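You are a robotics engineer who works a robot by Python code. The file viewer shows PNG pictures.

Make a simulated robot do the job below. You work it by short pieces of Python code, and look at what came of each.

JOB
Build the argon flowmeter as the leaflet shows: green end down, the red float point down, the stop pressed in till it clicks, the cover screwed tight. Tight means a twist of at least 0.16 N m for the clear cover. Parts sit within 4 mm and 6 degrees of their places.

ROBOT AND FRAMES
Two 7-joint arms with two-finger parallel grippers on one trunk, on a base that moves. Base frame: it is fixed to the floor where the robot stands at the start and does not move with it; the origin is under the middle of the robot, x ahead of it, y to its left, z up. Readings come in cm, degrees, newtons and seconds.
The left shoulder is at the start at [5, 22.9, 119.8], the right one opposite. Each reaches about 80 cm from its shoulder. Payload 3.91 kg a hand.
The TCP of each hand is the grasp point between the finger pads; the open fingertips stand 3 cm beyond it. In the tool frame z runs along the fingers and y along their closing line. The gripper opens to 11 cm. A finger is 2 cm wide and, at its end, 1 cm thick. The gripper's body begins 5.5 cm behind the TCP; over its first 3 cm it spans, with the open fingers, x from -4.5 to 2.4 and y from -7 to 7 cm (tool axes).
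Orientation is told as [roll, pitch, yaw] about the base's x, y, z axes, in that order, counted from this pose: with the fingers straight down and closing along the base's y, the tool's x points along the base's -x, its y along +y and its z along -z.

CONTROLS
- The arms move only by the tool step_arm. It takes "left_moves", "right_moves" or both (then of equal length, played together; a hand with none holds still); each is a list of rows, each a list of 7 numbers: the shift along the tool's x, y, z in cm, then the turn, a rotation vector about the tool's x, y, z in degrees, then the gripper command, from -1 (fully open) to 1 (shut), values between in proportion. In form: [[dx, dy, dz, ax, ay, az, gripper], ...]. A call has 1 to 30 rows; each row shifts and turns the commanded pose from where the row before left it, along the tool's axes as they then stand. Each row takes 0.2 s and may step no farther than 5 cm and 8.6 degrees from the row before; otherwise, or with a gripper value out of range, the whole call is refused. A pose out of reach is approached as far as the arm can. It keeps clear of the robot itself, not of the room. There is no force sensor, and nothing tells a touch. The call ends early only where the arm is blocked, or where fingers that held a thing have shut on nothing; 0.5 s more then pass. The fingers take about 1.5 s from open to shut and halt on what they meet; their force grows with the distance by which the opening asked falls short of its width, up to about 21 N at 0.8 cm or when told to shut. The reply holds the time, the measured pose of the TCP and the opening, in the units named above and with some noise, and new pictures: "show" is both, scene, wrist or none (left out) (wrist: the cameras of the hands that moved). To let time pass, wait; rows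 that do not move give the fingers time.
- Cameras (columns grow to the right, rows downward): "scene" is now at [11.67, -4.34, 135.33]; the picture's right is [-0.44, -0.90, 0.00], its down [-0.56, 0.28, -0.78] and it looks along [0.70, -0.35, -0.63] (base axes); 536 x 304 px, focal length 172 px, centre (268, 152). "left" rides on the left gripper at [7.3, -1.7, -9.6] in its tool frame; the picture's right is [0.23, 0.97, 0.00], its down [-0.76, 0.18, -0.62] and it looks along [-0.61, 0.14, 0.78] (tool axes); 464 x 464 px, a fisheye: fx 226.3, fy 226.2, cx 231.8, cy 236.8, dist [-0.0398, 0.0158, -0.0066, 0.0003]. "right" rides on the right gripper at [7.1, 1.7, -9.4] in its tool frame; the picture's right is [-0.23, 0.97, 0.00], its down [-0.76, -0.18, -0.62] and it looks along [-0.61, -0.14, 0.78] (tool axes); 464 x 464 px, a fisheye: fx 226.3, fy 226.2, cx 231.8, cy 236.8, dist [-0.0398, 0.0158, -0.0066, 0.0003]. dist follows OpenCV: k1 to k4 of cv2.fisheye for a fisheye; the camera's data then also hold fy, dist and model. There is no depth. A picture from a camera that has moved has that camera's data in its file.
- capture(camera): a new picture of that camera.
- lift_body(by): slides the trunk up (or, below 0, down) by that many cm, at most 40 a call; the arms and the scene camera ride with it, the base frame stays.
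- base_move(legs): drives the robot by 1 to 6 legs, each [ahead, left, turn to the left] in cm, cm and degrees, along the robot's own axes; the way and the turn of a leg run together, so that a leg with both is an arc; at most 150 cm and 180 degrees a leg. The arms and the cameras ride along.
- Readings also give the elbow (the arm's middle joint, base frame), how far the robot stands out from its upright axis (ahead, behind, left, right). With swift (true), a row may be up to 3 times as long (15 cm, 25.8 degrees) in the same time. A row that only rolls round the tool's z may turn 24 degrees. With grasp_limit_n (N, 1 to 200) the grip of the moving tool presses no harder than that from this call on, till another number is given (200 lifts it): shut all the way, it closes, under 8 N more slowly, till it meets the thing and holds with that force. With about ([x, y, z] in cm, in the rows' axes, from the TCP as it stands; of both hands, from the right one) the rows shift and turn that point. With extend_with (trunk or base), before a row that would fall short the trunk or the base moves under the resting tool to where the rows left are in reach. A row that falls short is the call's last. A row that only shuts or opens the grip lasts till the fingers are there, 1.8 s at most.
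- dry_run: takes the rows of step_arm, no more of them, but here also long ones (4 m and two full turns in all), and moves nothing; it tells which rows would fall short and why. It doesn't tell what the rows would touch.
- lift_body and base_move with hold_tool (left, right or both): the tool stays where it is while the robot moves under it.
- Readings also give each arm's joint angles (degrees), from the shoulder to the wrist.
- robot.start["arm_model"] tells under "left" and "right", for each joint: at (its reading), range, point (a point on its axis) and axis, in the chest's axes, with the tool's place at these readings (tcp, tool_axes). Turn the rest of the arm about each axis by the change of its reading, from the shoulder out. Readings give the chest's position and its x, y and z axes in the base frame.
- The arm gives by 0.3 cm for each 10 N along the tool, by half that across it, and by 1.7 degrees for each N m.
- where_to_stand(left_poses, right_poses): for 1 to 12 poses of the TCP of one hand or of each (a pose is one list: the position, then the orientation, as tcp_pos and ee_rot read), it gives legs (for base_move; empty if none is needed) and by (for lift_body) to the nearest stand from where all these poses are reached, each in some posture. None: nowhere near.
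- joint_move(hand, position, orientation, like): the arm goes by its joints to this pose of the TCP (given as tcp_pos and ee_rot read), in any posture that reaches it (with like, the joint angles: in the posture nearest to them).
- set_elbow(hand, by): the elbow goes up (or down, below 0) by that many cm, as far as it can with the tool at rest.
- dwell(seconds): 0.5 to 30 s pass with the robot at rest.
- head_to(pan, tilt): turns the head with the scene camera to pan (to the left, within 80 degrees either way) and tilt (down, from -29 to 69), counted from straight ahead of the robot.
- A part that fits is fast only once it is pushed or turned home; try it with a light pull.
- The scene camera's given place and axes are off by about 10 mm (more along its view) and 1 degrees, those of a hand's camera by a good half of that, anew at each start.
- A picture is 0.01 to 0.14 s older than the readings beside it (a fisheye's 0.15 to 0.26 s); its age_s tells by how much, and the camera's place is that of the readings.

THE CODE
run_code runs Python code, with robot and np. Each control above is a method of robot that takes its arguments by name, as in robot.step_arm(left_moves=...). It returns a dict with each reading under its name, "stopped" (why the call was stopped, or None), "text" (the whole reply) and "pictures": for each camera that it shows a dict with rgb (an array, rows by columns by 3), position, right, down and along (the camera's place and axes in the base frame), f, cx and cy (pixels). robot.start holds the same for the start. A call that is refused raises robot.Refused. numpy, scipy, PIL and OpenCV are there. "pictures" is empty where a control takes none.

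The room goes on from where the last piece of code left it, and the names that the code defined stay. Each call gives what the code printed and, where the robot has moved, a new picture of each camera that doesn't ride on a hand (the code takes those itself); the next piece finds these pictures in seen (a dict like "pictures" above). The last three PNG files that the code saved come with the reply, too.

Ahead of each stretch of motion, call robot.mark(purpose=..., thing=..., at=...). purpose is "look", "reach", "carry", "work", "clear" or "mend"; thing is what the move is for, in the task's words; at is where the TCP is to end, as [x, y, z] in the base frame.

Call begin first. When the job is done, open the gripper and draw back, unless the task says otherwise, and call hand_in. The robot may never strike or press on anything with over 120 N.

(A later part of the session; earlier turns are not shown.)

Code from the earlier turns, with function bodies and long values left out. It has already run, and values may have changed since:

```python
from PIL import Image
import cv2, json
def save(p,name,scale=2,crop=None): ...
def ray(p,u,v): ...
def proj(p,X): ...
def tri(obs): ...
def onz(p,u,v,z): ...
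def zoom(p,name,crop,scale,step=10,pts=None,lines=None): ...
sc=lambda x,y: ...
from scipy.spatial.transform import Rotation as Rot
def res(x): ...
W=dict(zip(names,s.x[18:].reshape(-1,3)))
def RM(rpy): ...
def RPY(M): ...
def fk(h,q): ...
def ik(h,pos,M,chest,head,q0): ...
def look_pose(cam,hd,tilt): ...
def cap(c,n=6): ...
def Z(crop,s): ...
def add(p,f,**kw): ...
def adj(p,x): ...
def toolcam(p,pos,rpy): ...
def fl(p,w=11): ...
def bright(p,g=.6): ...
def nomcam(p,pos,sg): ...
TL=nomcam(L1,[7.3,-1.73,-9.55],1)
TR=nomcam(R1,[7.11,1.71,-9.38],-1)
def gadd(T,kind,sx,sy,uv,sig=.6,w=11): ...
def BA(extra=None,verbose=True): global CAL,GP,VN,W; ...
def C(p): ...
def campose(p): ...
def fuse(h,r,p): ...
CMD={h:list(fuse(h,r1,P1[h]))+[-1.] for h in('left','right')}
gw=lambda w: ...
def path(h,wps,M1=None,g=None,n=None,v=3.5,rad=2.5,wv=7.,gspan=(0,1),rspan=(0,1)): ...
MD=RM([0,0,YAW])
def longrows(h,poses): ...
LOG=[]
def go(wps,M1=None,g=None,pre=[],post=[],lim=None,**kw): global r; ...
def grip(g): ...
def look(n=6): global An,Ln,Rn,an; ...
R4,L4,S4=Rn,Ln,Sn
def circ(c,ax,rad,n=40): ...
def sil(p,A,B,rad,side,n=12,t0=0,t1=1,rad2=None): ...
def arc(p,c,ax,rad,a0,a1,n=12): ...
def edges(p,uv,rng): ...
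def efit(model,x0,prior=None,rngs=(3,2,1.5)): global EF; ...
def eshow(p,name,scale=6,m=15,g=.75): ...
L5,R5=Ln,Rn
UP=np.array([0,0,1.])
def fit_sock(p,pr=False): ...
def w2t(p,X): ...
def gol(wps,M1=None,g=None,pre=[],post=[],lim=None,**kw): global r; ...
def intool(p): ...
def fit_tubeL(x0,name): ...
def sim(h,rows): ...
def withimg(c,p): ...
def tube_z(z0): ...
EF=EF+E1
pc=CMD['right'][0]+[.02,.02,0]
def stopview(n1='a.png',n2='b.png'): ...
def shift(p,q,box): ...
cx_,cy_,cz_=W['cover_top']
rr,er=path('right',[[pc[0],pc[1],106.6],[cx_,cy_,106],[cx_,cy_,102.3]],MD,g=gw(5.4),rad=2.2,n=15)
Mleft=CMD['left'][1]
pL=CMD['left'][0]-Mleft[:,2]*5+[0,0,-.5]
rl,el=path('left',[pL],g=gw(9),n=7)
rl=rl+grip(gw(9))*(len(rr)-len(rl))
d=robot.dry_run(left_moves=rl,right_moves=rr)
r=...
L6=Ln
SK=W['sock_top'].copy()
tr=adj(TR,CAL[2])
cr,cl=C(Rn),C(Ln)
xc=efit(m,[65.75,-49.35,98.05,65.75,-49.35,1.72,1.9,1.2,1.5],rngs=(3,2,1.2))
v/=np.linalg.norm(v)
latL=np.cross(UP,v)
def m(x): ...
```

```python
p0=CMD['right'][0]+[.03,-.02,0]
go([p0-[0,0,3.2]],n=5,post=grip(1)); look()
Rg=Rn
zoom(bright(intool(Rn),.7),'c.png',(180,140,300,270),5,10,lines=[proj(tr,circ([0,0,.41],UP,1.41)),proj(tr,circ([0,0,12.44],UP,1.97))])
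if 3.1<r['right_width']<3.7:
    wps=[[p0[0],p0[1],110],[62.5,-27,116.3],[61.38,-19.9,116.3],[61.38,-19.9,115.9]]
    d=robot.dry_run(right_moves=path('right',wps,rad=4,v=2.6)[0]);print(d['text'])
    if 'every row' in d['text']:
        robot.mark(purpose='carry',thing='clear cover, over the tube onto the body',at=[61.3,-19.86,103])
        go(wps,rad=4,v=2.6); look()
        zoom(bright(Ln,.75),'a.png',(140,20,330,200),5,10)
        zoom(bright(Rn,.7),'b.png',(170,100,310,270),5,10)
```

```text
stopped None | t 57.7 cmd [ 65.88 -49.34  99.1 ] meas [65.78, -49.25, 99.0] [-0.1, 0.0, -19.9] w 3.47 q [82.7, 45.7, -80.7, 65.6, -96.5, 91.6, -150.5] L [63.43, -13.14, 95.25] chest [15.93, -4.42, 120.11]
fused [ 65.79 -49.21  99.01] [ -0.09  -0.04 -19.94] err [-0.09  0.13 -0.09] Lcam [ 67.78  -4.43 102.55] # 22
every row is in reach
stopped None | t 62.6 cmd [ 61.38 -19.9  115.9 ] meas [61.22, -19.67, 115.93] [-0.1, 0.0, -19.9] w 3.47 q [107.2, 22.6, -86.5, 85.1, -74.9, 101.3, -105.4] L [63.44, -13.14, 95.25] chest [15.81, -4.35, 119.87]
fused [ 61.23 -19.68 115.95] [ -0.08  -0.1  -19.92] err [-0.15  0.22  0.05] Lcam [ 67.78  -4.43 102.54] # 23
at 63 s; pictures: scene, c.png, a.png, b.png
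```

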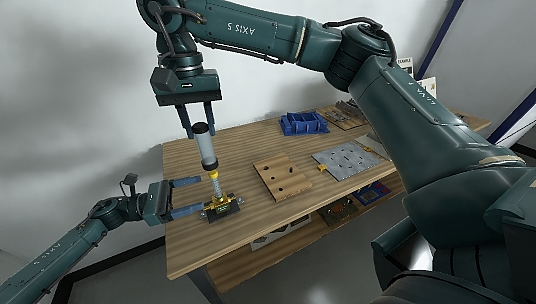

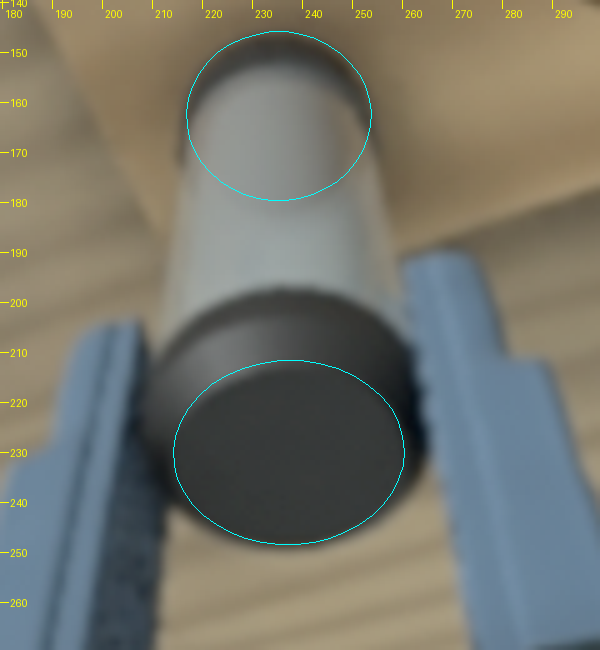

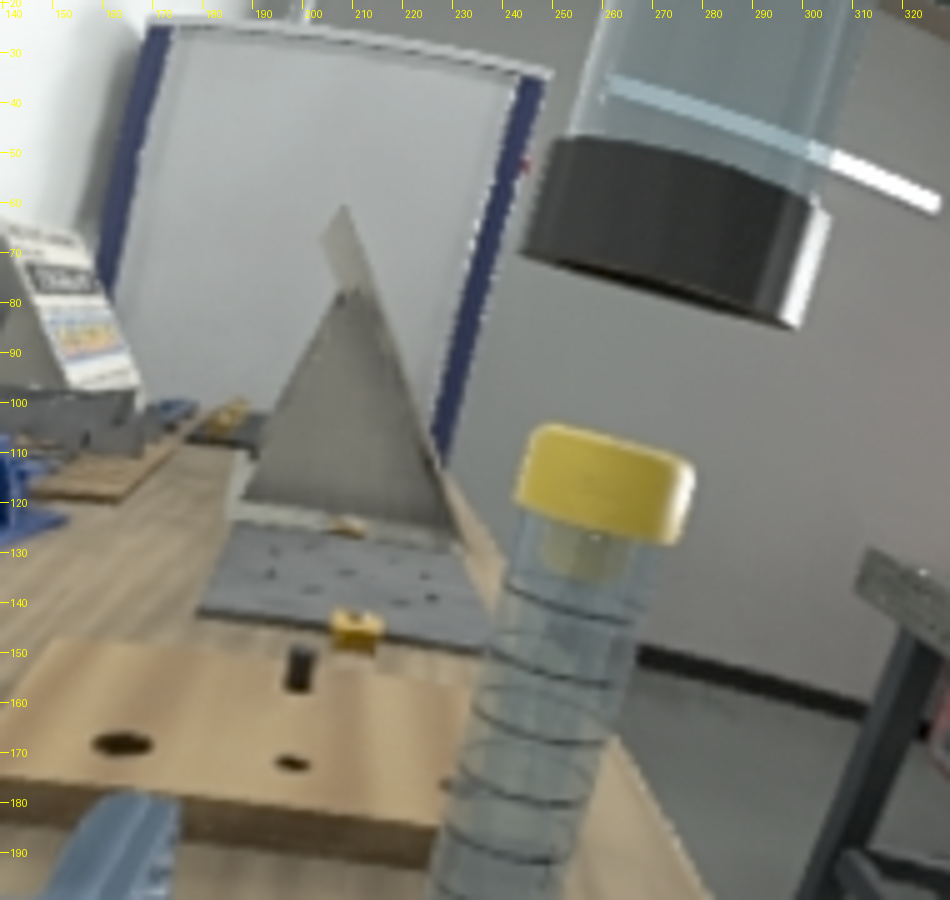

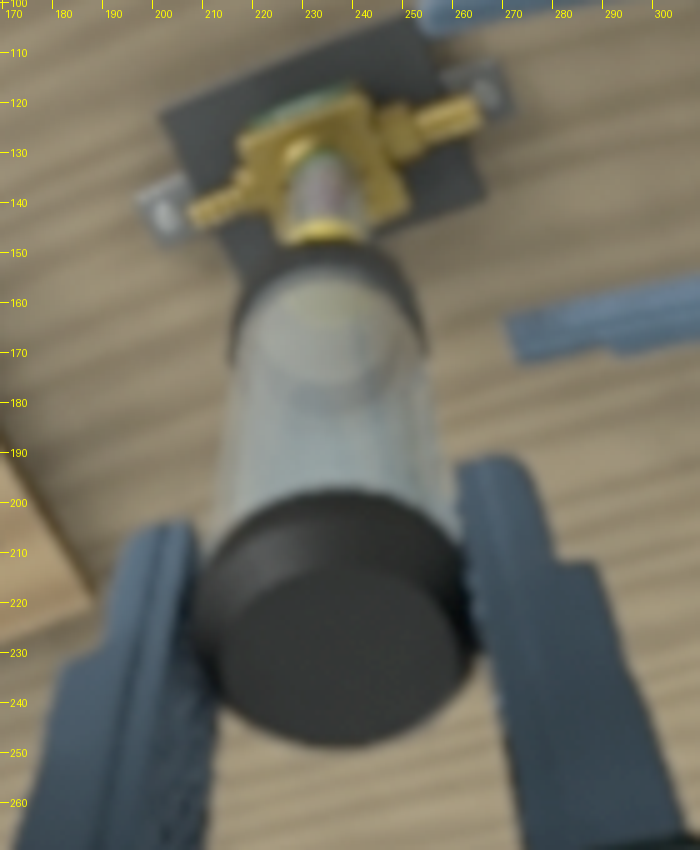

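```python
cr=C(Rn);cl=withimg(C(L6),Ln)
print(shift(L6,Ln,(180,225,260,280)))
def m(x):
    B=x[:3]
    return [(cl,sil(cl,B+UP*.15,B+UP*1.4,x[3],s,8)) for s in(1,-1)]+[(cl,arc(cl,B,UP,x[3],120,240,10)),(cl,arc(cl,B+UP*x[4],UP,x[3],-50,50,10)),(cr,arc(cr,B,UP,x[3],30,90,8)),(cr,arc(cr,B,UP,x[3],-90,-35,8))]
xb=efit(m,[61.25,-19.7,103.5,1.95,1.6],rngs=(3,2,1.2));E1=EF
print('collar - SK',xb[:3]-SK,'latL',(xb[:3]-SK)@latL,'in tool',w2t(Rn,xb[:3]))
def m(x):
    T=np.array([x[0],x[1],SK[2]+10.126])
    return [(cl,sil(cl,T-UP*.25,T-UP*1.0,1.2,s,8)) for s in(1,-1)]+[(cr,arc(cr,T-UP*1.2,UP,1.18,-50,50,12))]+[(cr,sil(cr,T-UP*2,T-UP*8,1.1,s,8)) for s in(1,-1)]
x=efit(m,SK[:2],rngs=(2,1.2));print('stop in tool',w2t(Rn,[*x,101.2]),'SK in tool',w2t(Rn,SK)); EF=EF+E1
eshow(cl,'a.png',6);eshow(cr,'b.png',12)
# boss and flange
def m(x):
    return [(cl,arc(cl,SK-UP*x[0],UP,x[1],-60,60,14))]
zoom(bright(cl,.75),'c.png',(195,200,265,265),12,10,lines=[proj(cl,arc(cl,SK-UP*1.25,UP,rr_,-90,90)) for rr_ in(1.45,2.1)])
```

```text
(array([0.15, 0.07]), 0.975)
fit [ 61.299 -19.766 103.726   1.97    1.521] sd [0.008 0.014 0.009 0.006 0.   ] med res 0.084
collar - SK [ 0.00570258  0.09531296 12.60872121] latL -0.03542268759193129 in tool [-0.04596664 -0.04081425 12.24085878]
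fit [ 61.303 -19.776] sd [0.01  0.019] med res 0.081
stop in tool [-0.04445884 -0.04602207 14.7663885 ] SK in tool [-0.0305915  -0.11724133 24.84970052]
at 63 s; pictures: a.png, b.png, c.png
```

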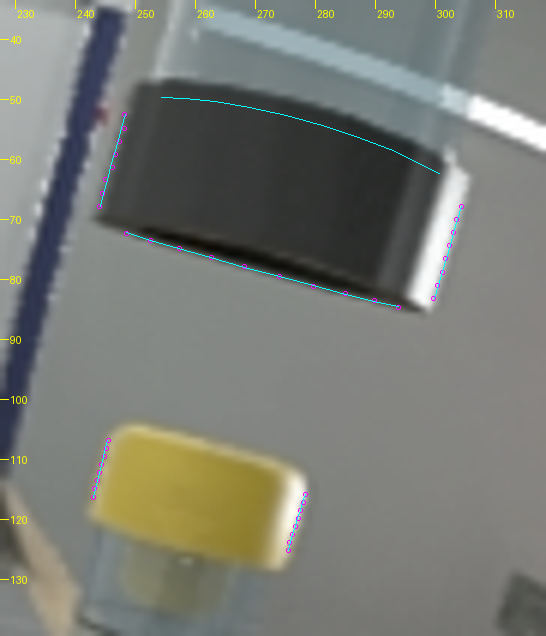

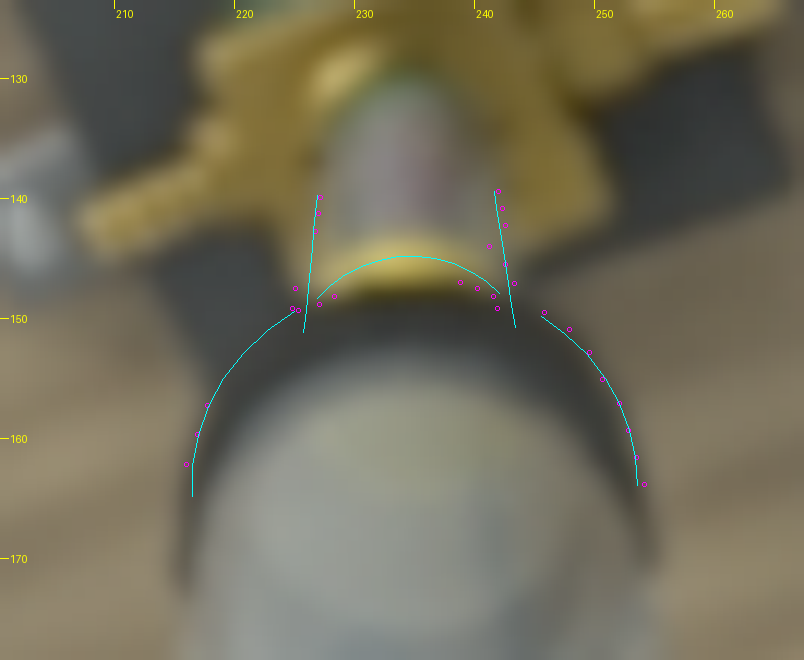

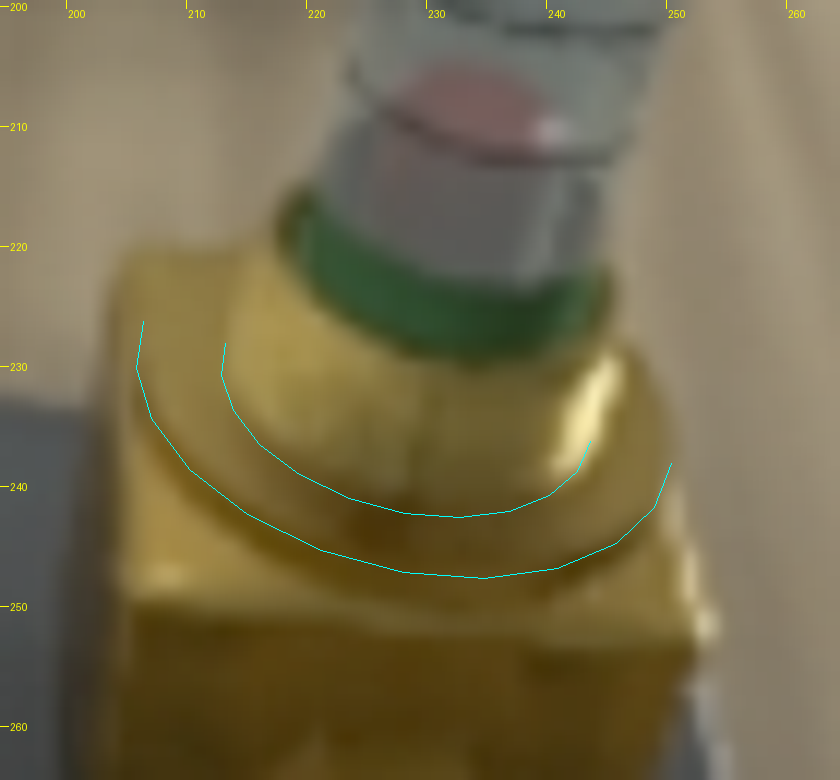

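```python
pc=np.array([61.38,-19.96,103.6])
rows,e=path('right',[[61.38,-19.92,112],pc],RM([0,0,42]),n=14,rspan=(.15,1))
spin=[[0,0,0,0,0,20,1]]*16
print(np.abs(rows).max(0)); d=robot.dry_run(right_moves=rows+spin);print(d['text'])
if 'every row' in d['text']:
    go([[61.38,-19.92,112],pc],RM([0,0,42]),n=14,rspan=(.15,1)); look()
def collar(z0,name='a.png'):
    cl=withimg(C(L6),Ln)
    def m(x):
        B=SK+latL*x[0]+UP*x[1]
        return [(cl,sil(cl,B+UP*.15,B+UP*1.5,1.97,s,8)) for s in(1,-1)]+[(cl,arc(cl,B,UP,1.97,-70,70,20))]
    x=efit(m,[0,z0],rngs=(3,2,1.2)); eshow(cl,name,8,22); return x
collar(.3); zoom(bright(Rn,.7),'b.png',(150,90,330,270),5,10,pts=[proj(C(Rn),W[k]) for k in W if k[:5] in('plate','screw')])
print(w2t(Rn,SK))
```

```text
[0.00232343 0.00608369 1.25388421 0.         0.         7.435751   1.        ]
every row is in reach
stopped None | t 65.8 cmd [ 61.38 -19.96 103.6 ] meas [61.3, -19.89, 103.63] [-0.1, 0.1, 42.1] w 3.47 q [93.9, 25.2, -90.3, 92.1, -86.5, 91.2, -165.0] L [63.44, -13.14, 95.25] chest [15.82, -4.35, 119.92]
fused [ 61.3  -19.88 103.57] [-0.12  0.03 42.14] err [-0.08  0.08 -0.03] Lcam [ 67.78  -4.43 102.54] # 24
fit [-0.007  0.277] sd [0.007 0.011] med res 0.108
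[ 0.01892996  0.04218842 12.39333417]
at 66 s; pictures: scene, a.png, b.png
```

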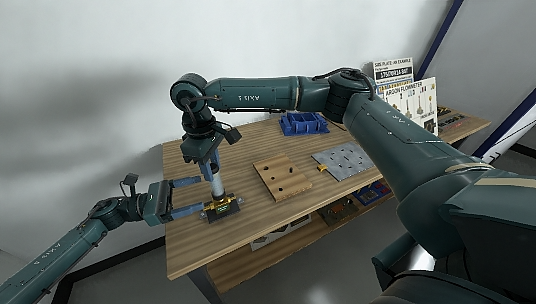

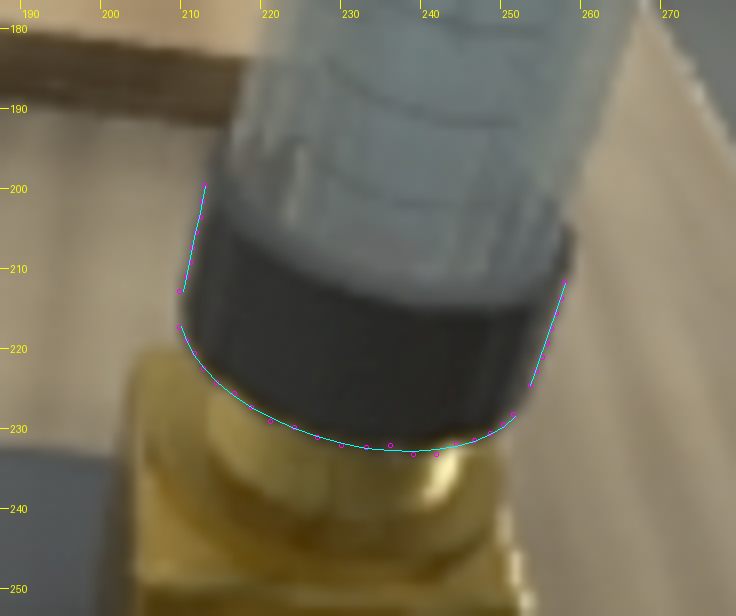

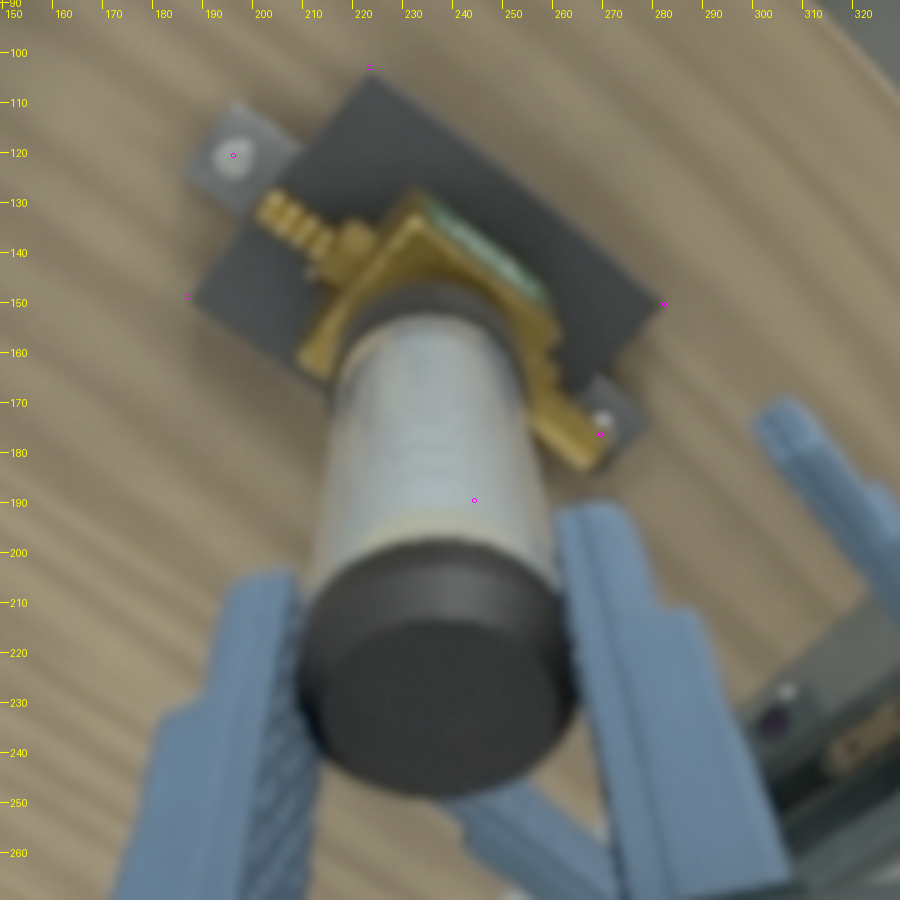

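```python
pc=pc+[0,.02,-1.2]
go([pc],n=5); look(); collar(-.8)
```

```text
stopped None | t 67.0 cmd [ 61.38 -19.94 102.4 ] meas [61.31, -19.88, 102.72] [0.1, 0.1, 42.1] w 3.47 q [93.0, 25.2, -90.8, 92.0, -87.2, 90.4, -165.1] L [63.4, -13.12, 95.28] chest [15.64, -4.44, 119.86]
fused [ 61.35 -19.93 102.67] [ 0.06  0.03 42.1 ] err [-0.03  0.01  0.27] Lcam [ 67.74  -4.41 102.58] # 25
fit [-0.006 -0.715] sd [0.008 0.011] med res 0.201
at 67 s; pictures: scene, a.png
```

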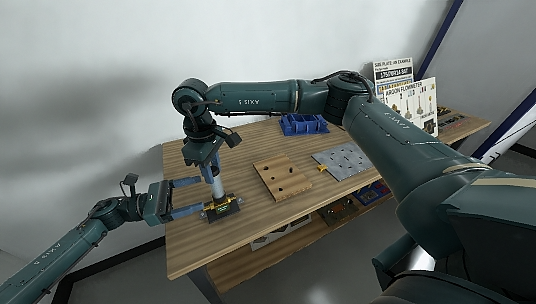

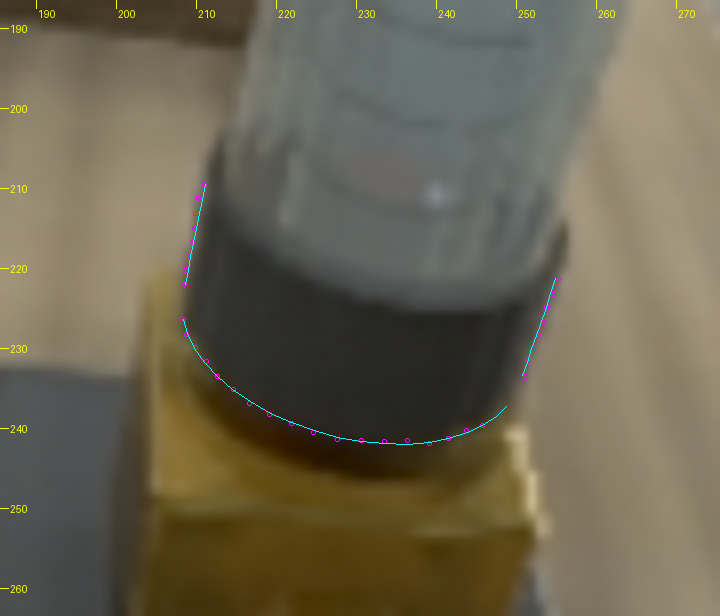

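```python
def roll(deg,g,step=20,lim=None,pre=[],post=[]):
    global r
    n=int(np.ceil(abs(deg)/step))+1; w=np.ones(n); w[0]=w[-1]=.5; w=w/w.sum()*deg
    rows=pre+[[0,0,0,0,0,float(a),g] for a in w]+post
    p,M=sim('right',rows)[-1]
    r=robot.step_arm(right_moves=rows,**({'grasp_limit_n':lim} if lim else {})); CMD['right']=[p,M,rows[-1][6]]
    print('stopped',r['stopped'],'t',r['clock'],'cmd',p.round(2),RPY(M).round(2),'meas',r['right_tcp_pos'],r['right_ee_rot'],'w',r['right_width'],'q',r['right_joint angles'])
robot.mark(purpose='work',thing='clear cover, screwed clockwise till tight',at=[61.3,-19.86,102.3])
roll(240,1,lim=12); look(); collar(-.9)
```

```text
stopped None t 70.0 cmd [ 61.38 -19.94 102.4 ] [  0.   0. 162.] meas [61.26, -19.78, 102.64] [-0.1, 0.1, 162.3] w 3.51 q [97.8, 25.0, -96.5, 92.2, -83.1, 86.6, 74.5]
fused [ 61.25 -19.77 102.6 ] [ -0.02   0.06 162.31] err [-0.13  0.17  0.2 ] Lcam [ 67.75  -4.42 102.56] # 26
fit [-0.013 -1.262] sd [0.008 0.011] med res 0.159
at 70 s; pictures: scene, a.png
```

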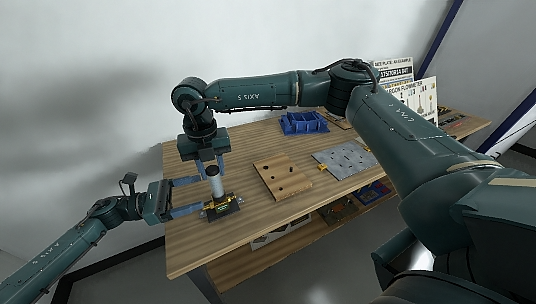

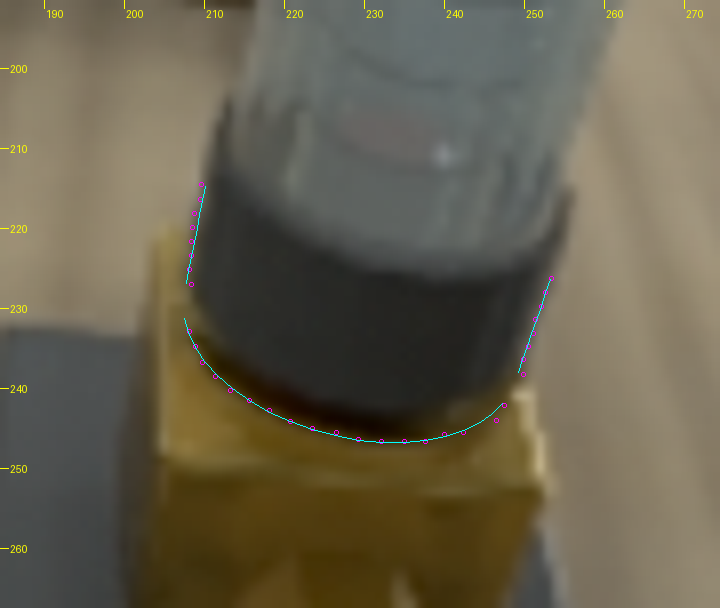

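```python
def collar2(p,z0):
    cl=withimg(C(L6),p)
    def m(x):
        B=SK+latL*x[0]+UP*x[1]
        return [(cl,arc(cl,B,UP,1.8,-50,50,30))]
    x=efit(m,[0,z0],prior=lambda x:[x[0]/.01],rngs=(3,2,1.5)); print('  body shift',shift(L6,p,(200,255,250,280))); return x
for i,z in[(24,2.0),(25,1.05),(26,1.0)]: collar2(LOG[i][5],z)
ims=[]
for i in(25,26):
    zoom(bright(LOG[i][5],.45),'t.png',(198,195,264,260),10,10); ims.append(np.array(Image.open('t.png')))
Image.fromarray(np.hstack(ims)).save('a.png')
ims=[]
for i in(25,26):
    zoom(bright(LOG[i][4],.5),'t.png',(195,135,280,260),7,10); ims.append(np.array(Image.open('t.png')))
Image.fromarray(np.hstack(ims)).save('b.png')
zoom(bright(Ln,.7),'t.png',(190,60,320,270),5,10)
```

```text
fit [0.003 1.952] sd [0.009 0.006] med res 0.10200000000000001
  body shift (array([0.18, 0.29]), 0.941)
fit [-0.056  0.95 ] sd [0.023 0.008] med res 0.3
  body shift (array([0.11, 0.41]), 0.928)
fit [-0.091  0.886] sd [0.017 0.007] med res 0.198
  body shift (array([0.03, 0.34]), 0.922)
at 70 s; pictures: a.png, b.png, t.png
```

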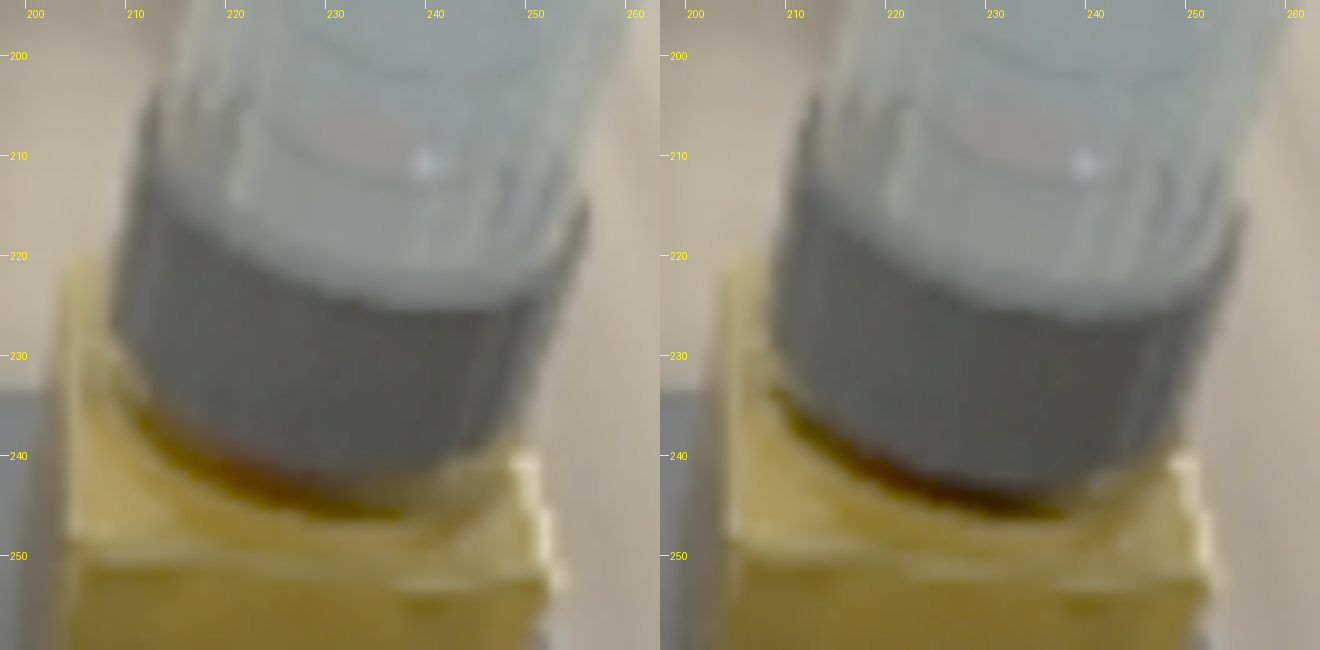

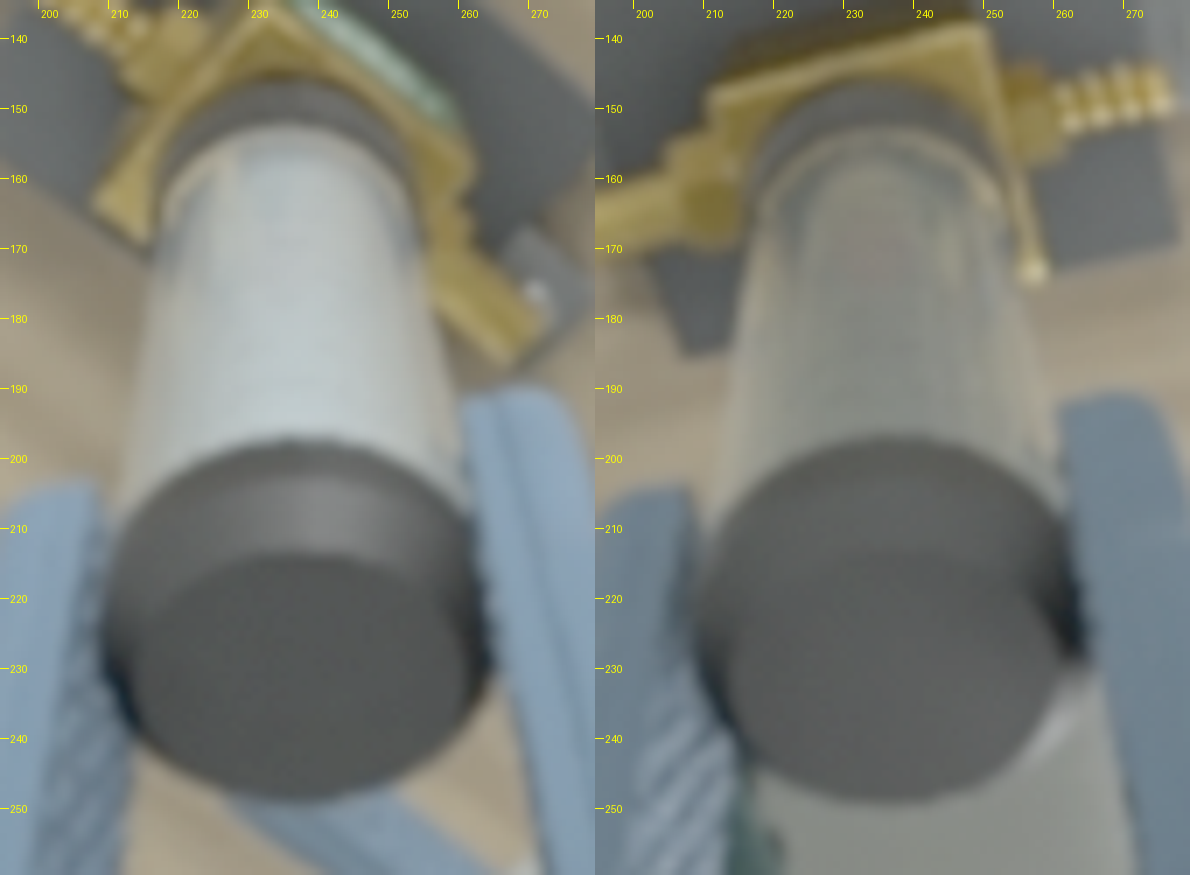

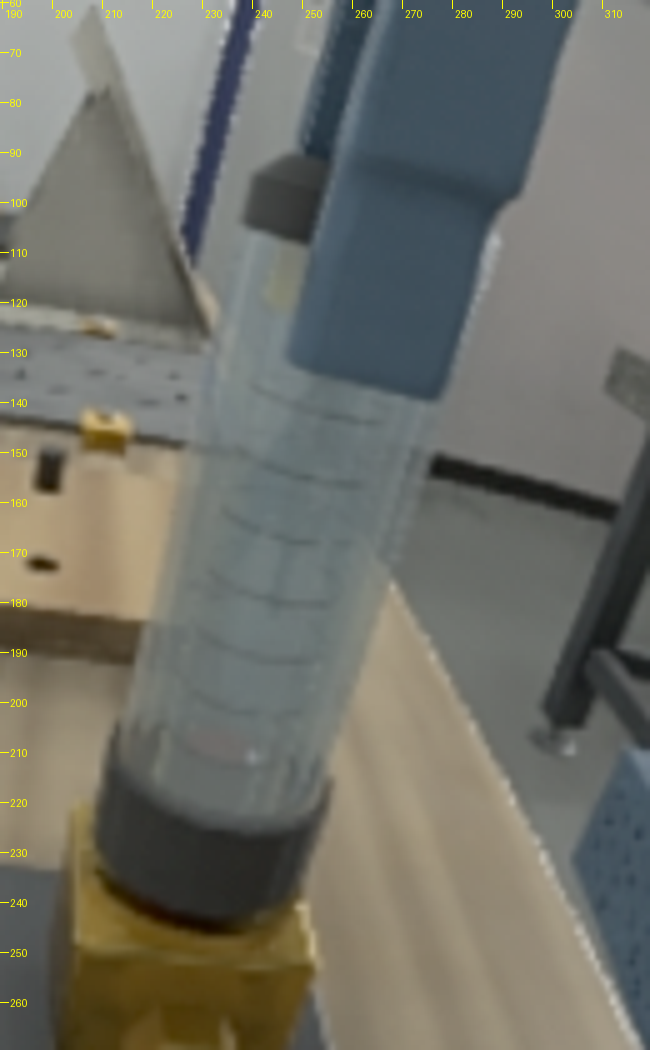

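```python
def status(z0):
    look(10); x=collar2(Ln,z0)
    print('yaw lag',np.degrees(Rot.from_matrix(An.T@CMD['right'][1]).as_rotvec()).round(2))
    ims=[]
    for i in(-2,-1):
        zoom(bright(LOG[i][5],.45),'t.png',(198,195,264,260),10,10); ims.append(np.array(Image.open('t.png')))
    Image.fromarray(np.hstack(ims)).save('t.png')
roll(90,1); status(.85)
```

```text
stopped None t 71.5 cmd [ 61.38 -19.94 102.4 ] [ 0.  0. 72.] meas [61.28, -19.77, 102.6] [-0.1, 0.0, 72.0] w 3.51 q [99.0, 24.8, -99.1, 92.2, -82.0, 84.5, 164.6]
fused [ 61.32 -19.84 102.56] [-0.05  0.01 72.  ] err [-0.06  0.1   0.16] Lcam [ 67.77  -4.41 102.54] # 27
fit [-0.069  0.874] sd [0.019 0.007] med res 0.207
  body shift (array([0.04, 0.28]), 0.925)
yaw lag [-0.05 -0.01 -0.  ]
at 71 s; pictures: scene, t.png
```

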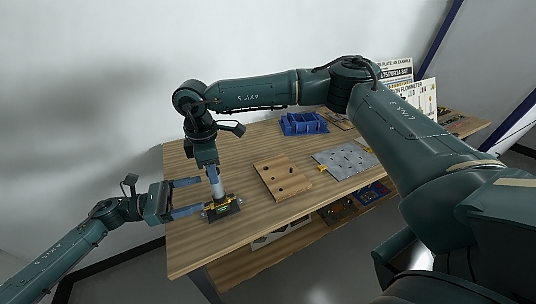

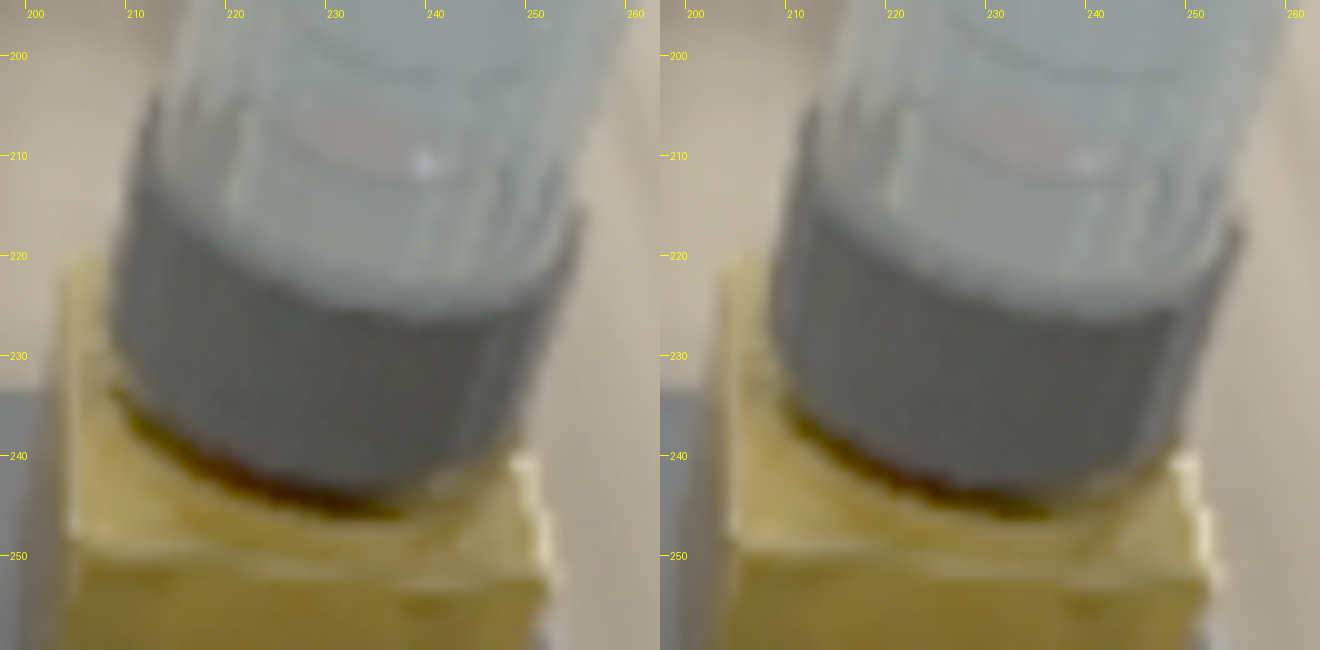

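```python
c5,c4,c6=C(L5),C(L4),C(L6)
def m(x):
    F=SK-UP*x[0]
    return [(c5,arc(c5,F,UP,x[1],-90,70,30)),(c4,arc(c4,F,UP,x[1],-80,70,20)),(c6,arc(c6,F,UP,x[1],-80,70,20))]
x=efit(m,[1.0,2.1],rngs=(1.5,1.2,1)); eshow(c5,'a.png',7);eshow(c6,'b.png',10)
for i in(24,25,26,27):
    p=LOG[i][5];cl=withimg(C(L6),p)
    a0,a1={24:(-15,35),25:(-15,35),26:(-65,-30),27:(-35,35)}[i]
    x=efit(lambda x:[(cl,arc(cl,SK+UP*x[0],UP,1.75,a0,a1,20))],[11.05 if i==24 else 10.0],rngs=(4,2,1.5)); print(i,'bg',shift(L6,p,(140,120,225,175)))
eshow(cl,'c.png',8,35)
```

```text
fit [1.184 2.109] sd [0.014 0.005] med res 0.207
fit [11.005] sd [0.005] med res 0.051000000000000004
24 bg (array([0.01, 0.08]), 0.693)
fit [10.056] sd [0.005] med res 0.093
25 bg (array([-0.02,  0.12]), 0.694)
fit [9.955] sd [0.005] med res 0.093
26 bg (array([-0.01,  0.15]), 0.695)
fit [9.947] sd [0.005] med res 0.096
27 bg (array([-0.07,  0.07]), 0.695)
at 71 s; pictures: a.png, b.png, c.png
```

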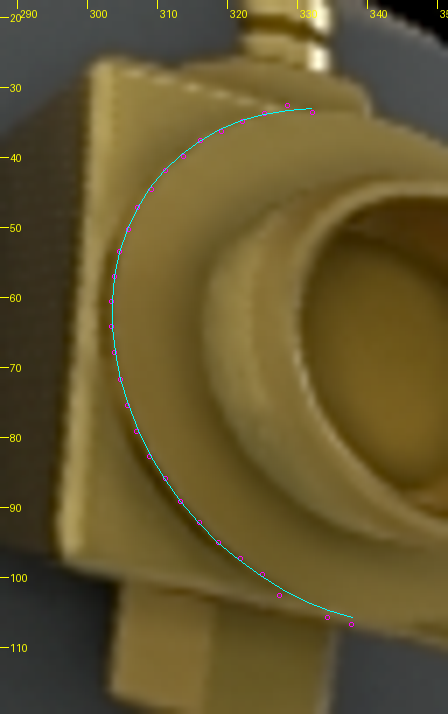

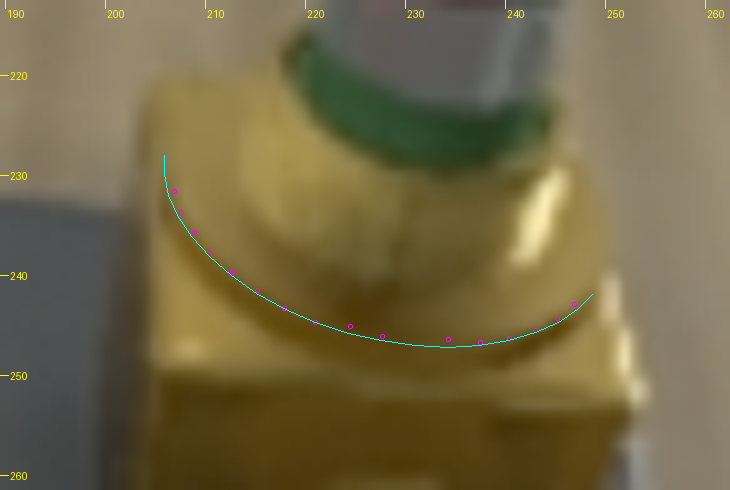

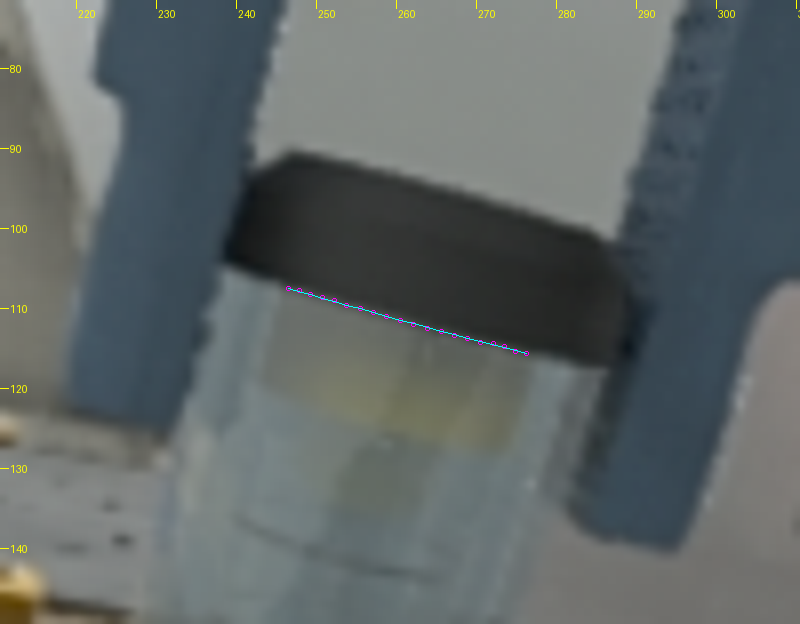

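```python
def caph(a0=-35,a1=35,z=9.95):
    cl=withimg(C(L6),Ln); return efit(lambda x:[(cl,arc(cl,SK+UP*x[0],UP,1.75,a0,a1,20))],[z],rngs=(4,2,1.5))
roll(5,1,step=2.5,lim=200,pre=grip(1)*2); status(.87); caph()
```

```text
stopped None t 72.6 cmd [ 61.38 -19.94 102.4 ] [ 0.  0. 67.] meas [61.29, -19.77, 102.6] [0.0, 0.1, 67.1] w 3.5 q [99.1, 24.7, -99.2, 92.2, -81.9, 84.4, 169.4]
fused [ 61.3  -19.77 102.59] [-0.02  0.04 67.14] err [-0.08  0.17  0.19] Lcam [ 67.77  -4.43 102.55] # 28
fit [-0.08   0.886] sd [0.016 0.008] med res 0.198
  body shift (array([0.12, 0.35]), 0.929)
yaw lag [-0.02 -0.04  0.14]
fit [9.931] sd [0.005] med res 0.09
at 73 s; pictures: scene, t.png
```

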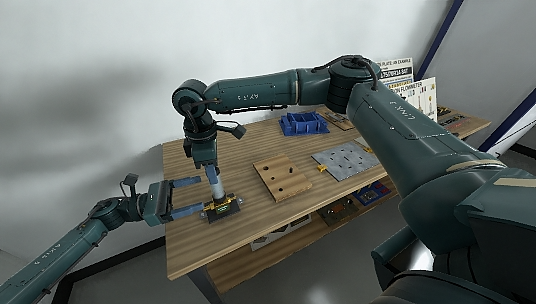

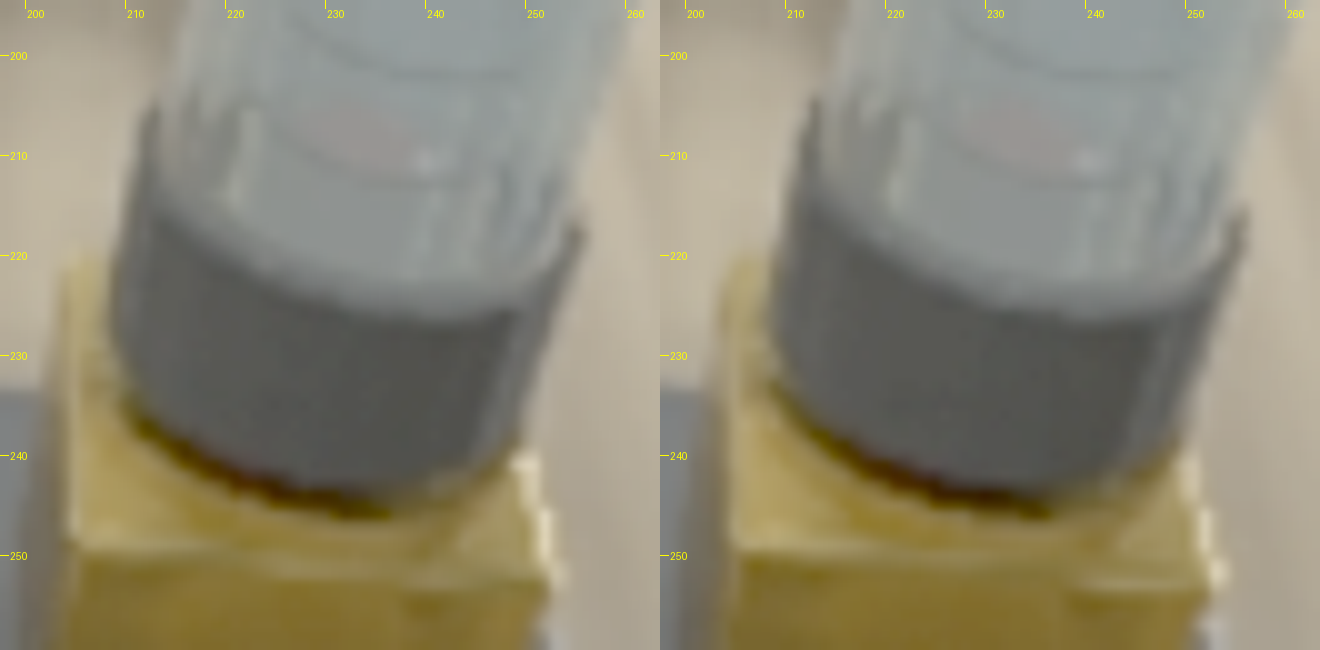

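```python
roll(-330,gw(4.6),step=23,pre=grip(gw(4.6))); status(.87); caph(-15,35)
roll(150,1,pre=grip(1)+[[0,0,.15,0,0,0,1]]); status(.85); caph()
```

```text
stopped None t 76.7 cmd [ 61.38 -19.94 102.4 ] [ 0.  0. 37.] meas [61.31, -19.85, 102.34] [0.0, 0.0, 37.3] w 4.57 q [92.6, 25.3, -91.0, 92.2, -87.5, 90.1, -160.1]
fused [ 61.33 -19.87 102.4 ] [ 0.05  0.01 37.24] err [-0.05  0.07 -0.  ] Lcam [ 67.78  -4.43 102.54] # 29
fit [-0.095  0.881] sd [0.016 0.007] med res 0.183
  body shift (array([0.17, 0.27]), 0.933)
yaw lag [ 0.05 -0.01  0.24]
fit [9.94] sd [0.005] med res 0.099
stopped None t 79.9 cmd [ 61.38 -19.94 102.25] [   0.    0. -113.] meas [61.32, -19.88, 102.27] [0.1, -0.1, -113.3] w 3.46 q [95.9, 25.0, -94.6, 92.1, -84.8, 87.8, -9.8]
fused [ 61.34 -19.77 102.27] [   0.09   -0.08 -113.32] err [-0.04  0.17  0.02] Lcam [ 67.76  -4.42 102.56] # 30
fit [-0.031  0.807] sd [0.021 0.008] med res 0.279
  body shift (array([0.07, 0.3 ]), 0.927)
yaw lag [ 0.09  0.08 -0.32]
fit [9.858] sd [0.005] med res 0.099
at 80 s; pictures: scene, t.png
```

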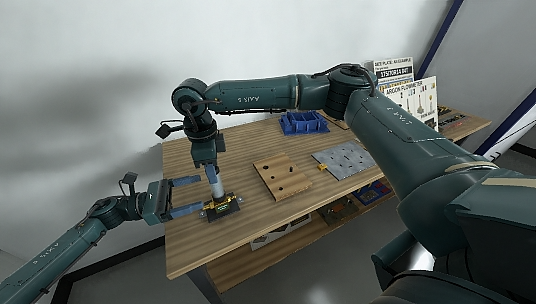

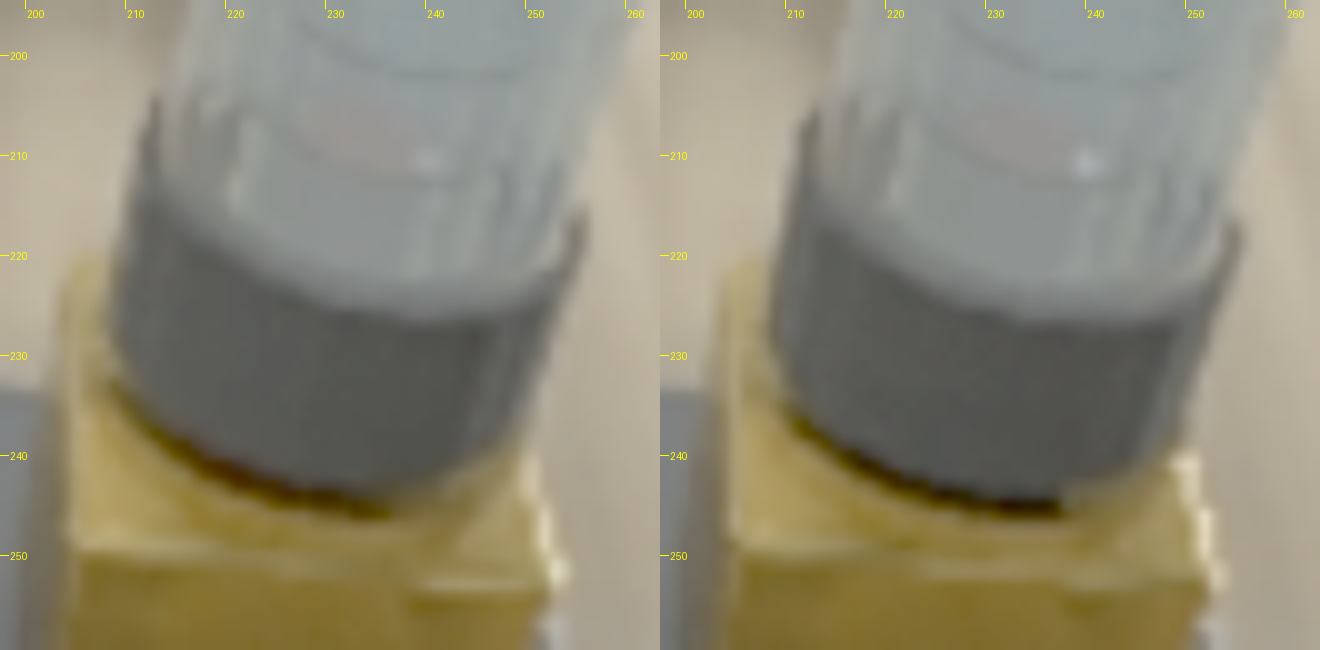

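```python
roll(175,1,pre=[[0,0,.12,0,0,0,1]]); status(.75); caph(z=9.79)
```

```text
stopped None t 82.5 cmd [ 61.38 -19.94 102.13] [ 0.  0. 72.] meas [61.31, -19.89, 102.24] [0.0, 0.0, 71.7] w 3.46 q [100.2, 24.7, -100.0, 92.2, -80.8, 84.0, 164.6]
fused [ 61.32 -19.87 102.24] [ 0.02 -0.09 71.65] err [-0.06  0.07  0.11] Lcam [ 67.75  -4.41 102.58] # 31
fit [-0.009  0.717] sd [0.014 0.01 ] med res 0.396
  body shift (array([-0.05,  0.37]), 0.923)
yaw lag [ 0.02  0.09 -0.35]
fit [9.772] sd [0.005] med res 0.099
at 82 s; pictures: scene, t.png
```

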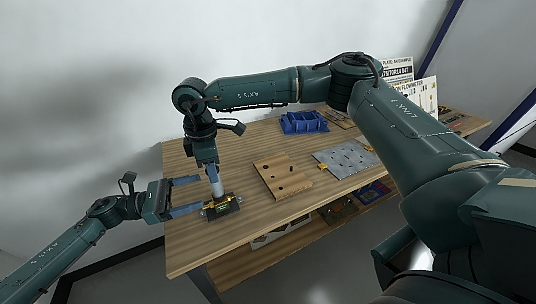

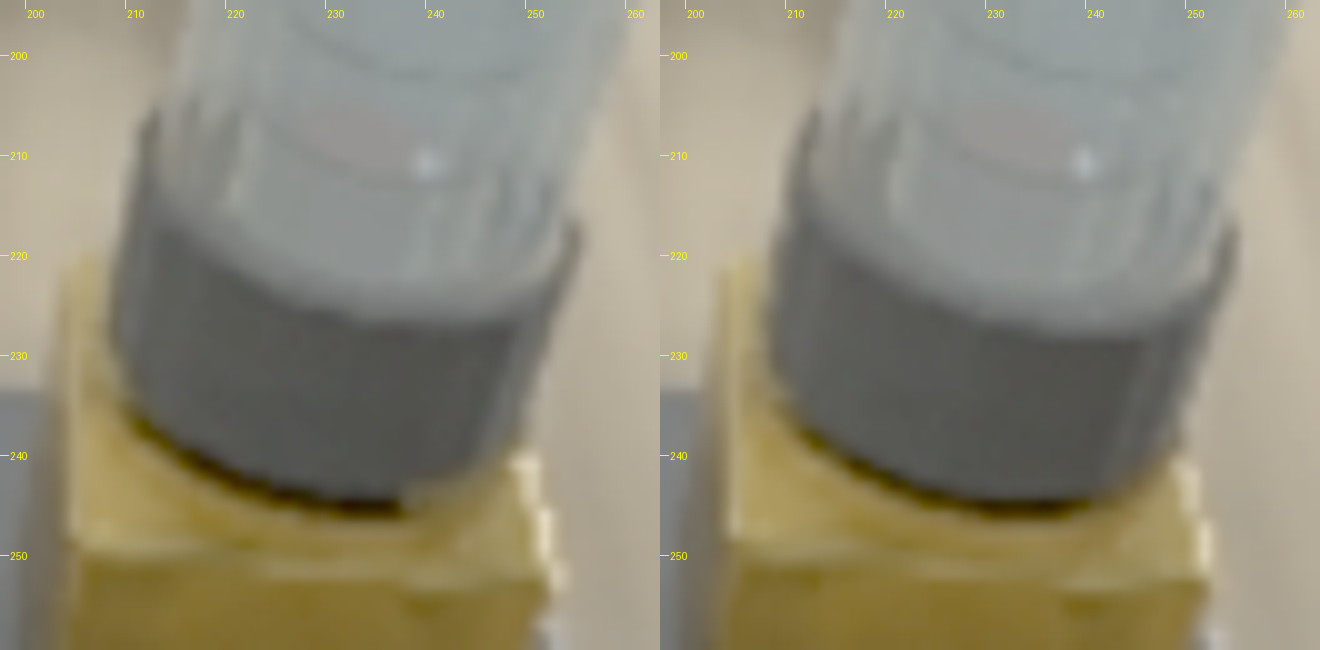

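```python
roll(-330,gw(4.6),step=23,pre=grip(gw(4.6))); status(.72); caph(-15,35,9.77)
roll(330,1,step=21,pre=grip(1)+[[0,0,.15,0,0,0,1]]); status(.6); caph(z=9.64)
```

```text
stopped None t 86.6 cmd [ 61.38 -19.94 102.13] [ 0.  0. 42.] meas [61.22, -19.89, 102.05] [-0.1, 0.2, 42.2] w 4.55 q [92.6, 25.1, -90.6, 92.1, -87.7, 90.6, -165.1]
fused [ 61.29 -19.85 102.1 ] [-0.11  0.2  42.21] err [-0.09  0.09 -0.03] Lcam [ 67.77  -4.42 102.56] # 32
fit [-0.047  0.7  ] sd [0.019 0.008] med res 0.276
  body shift (array([0.08, 0.33]), 0.93)
yaw lag [-0.11 -0.2   0.21]
fit [9.782] sd [0.005] med res 0.099
stopped None t 91.1 cmd [ 61.38 -19.94 101.98] [ 0.  0. 72.] meas [61.18, -19.97, 101.99] [-0.2, 0.0, 72.3] w 3.44 q [98.6, 24.8, -98.9, 92.4, -82.5, 84.4, 164.5]
fused [ 61.25 -19.9  101.96] [-0.16  0.   72.31] err [-0.13  0.04 -0.02] Lcam [ 67.78  -4.43 102.57] # 33
fit [-0.04  0.63] sd [0.021 0.01 ] med res 0.312
  body shift (array([0.13, 0.39]), 0.93)
yaw lag [-0.16 -0.    0.31]
fit [9.649] sd [0.005] med res 0.099
at 91 s; pictures: scene, t.png
```

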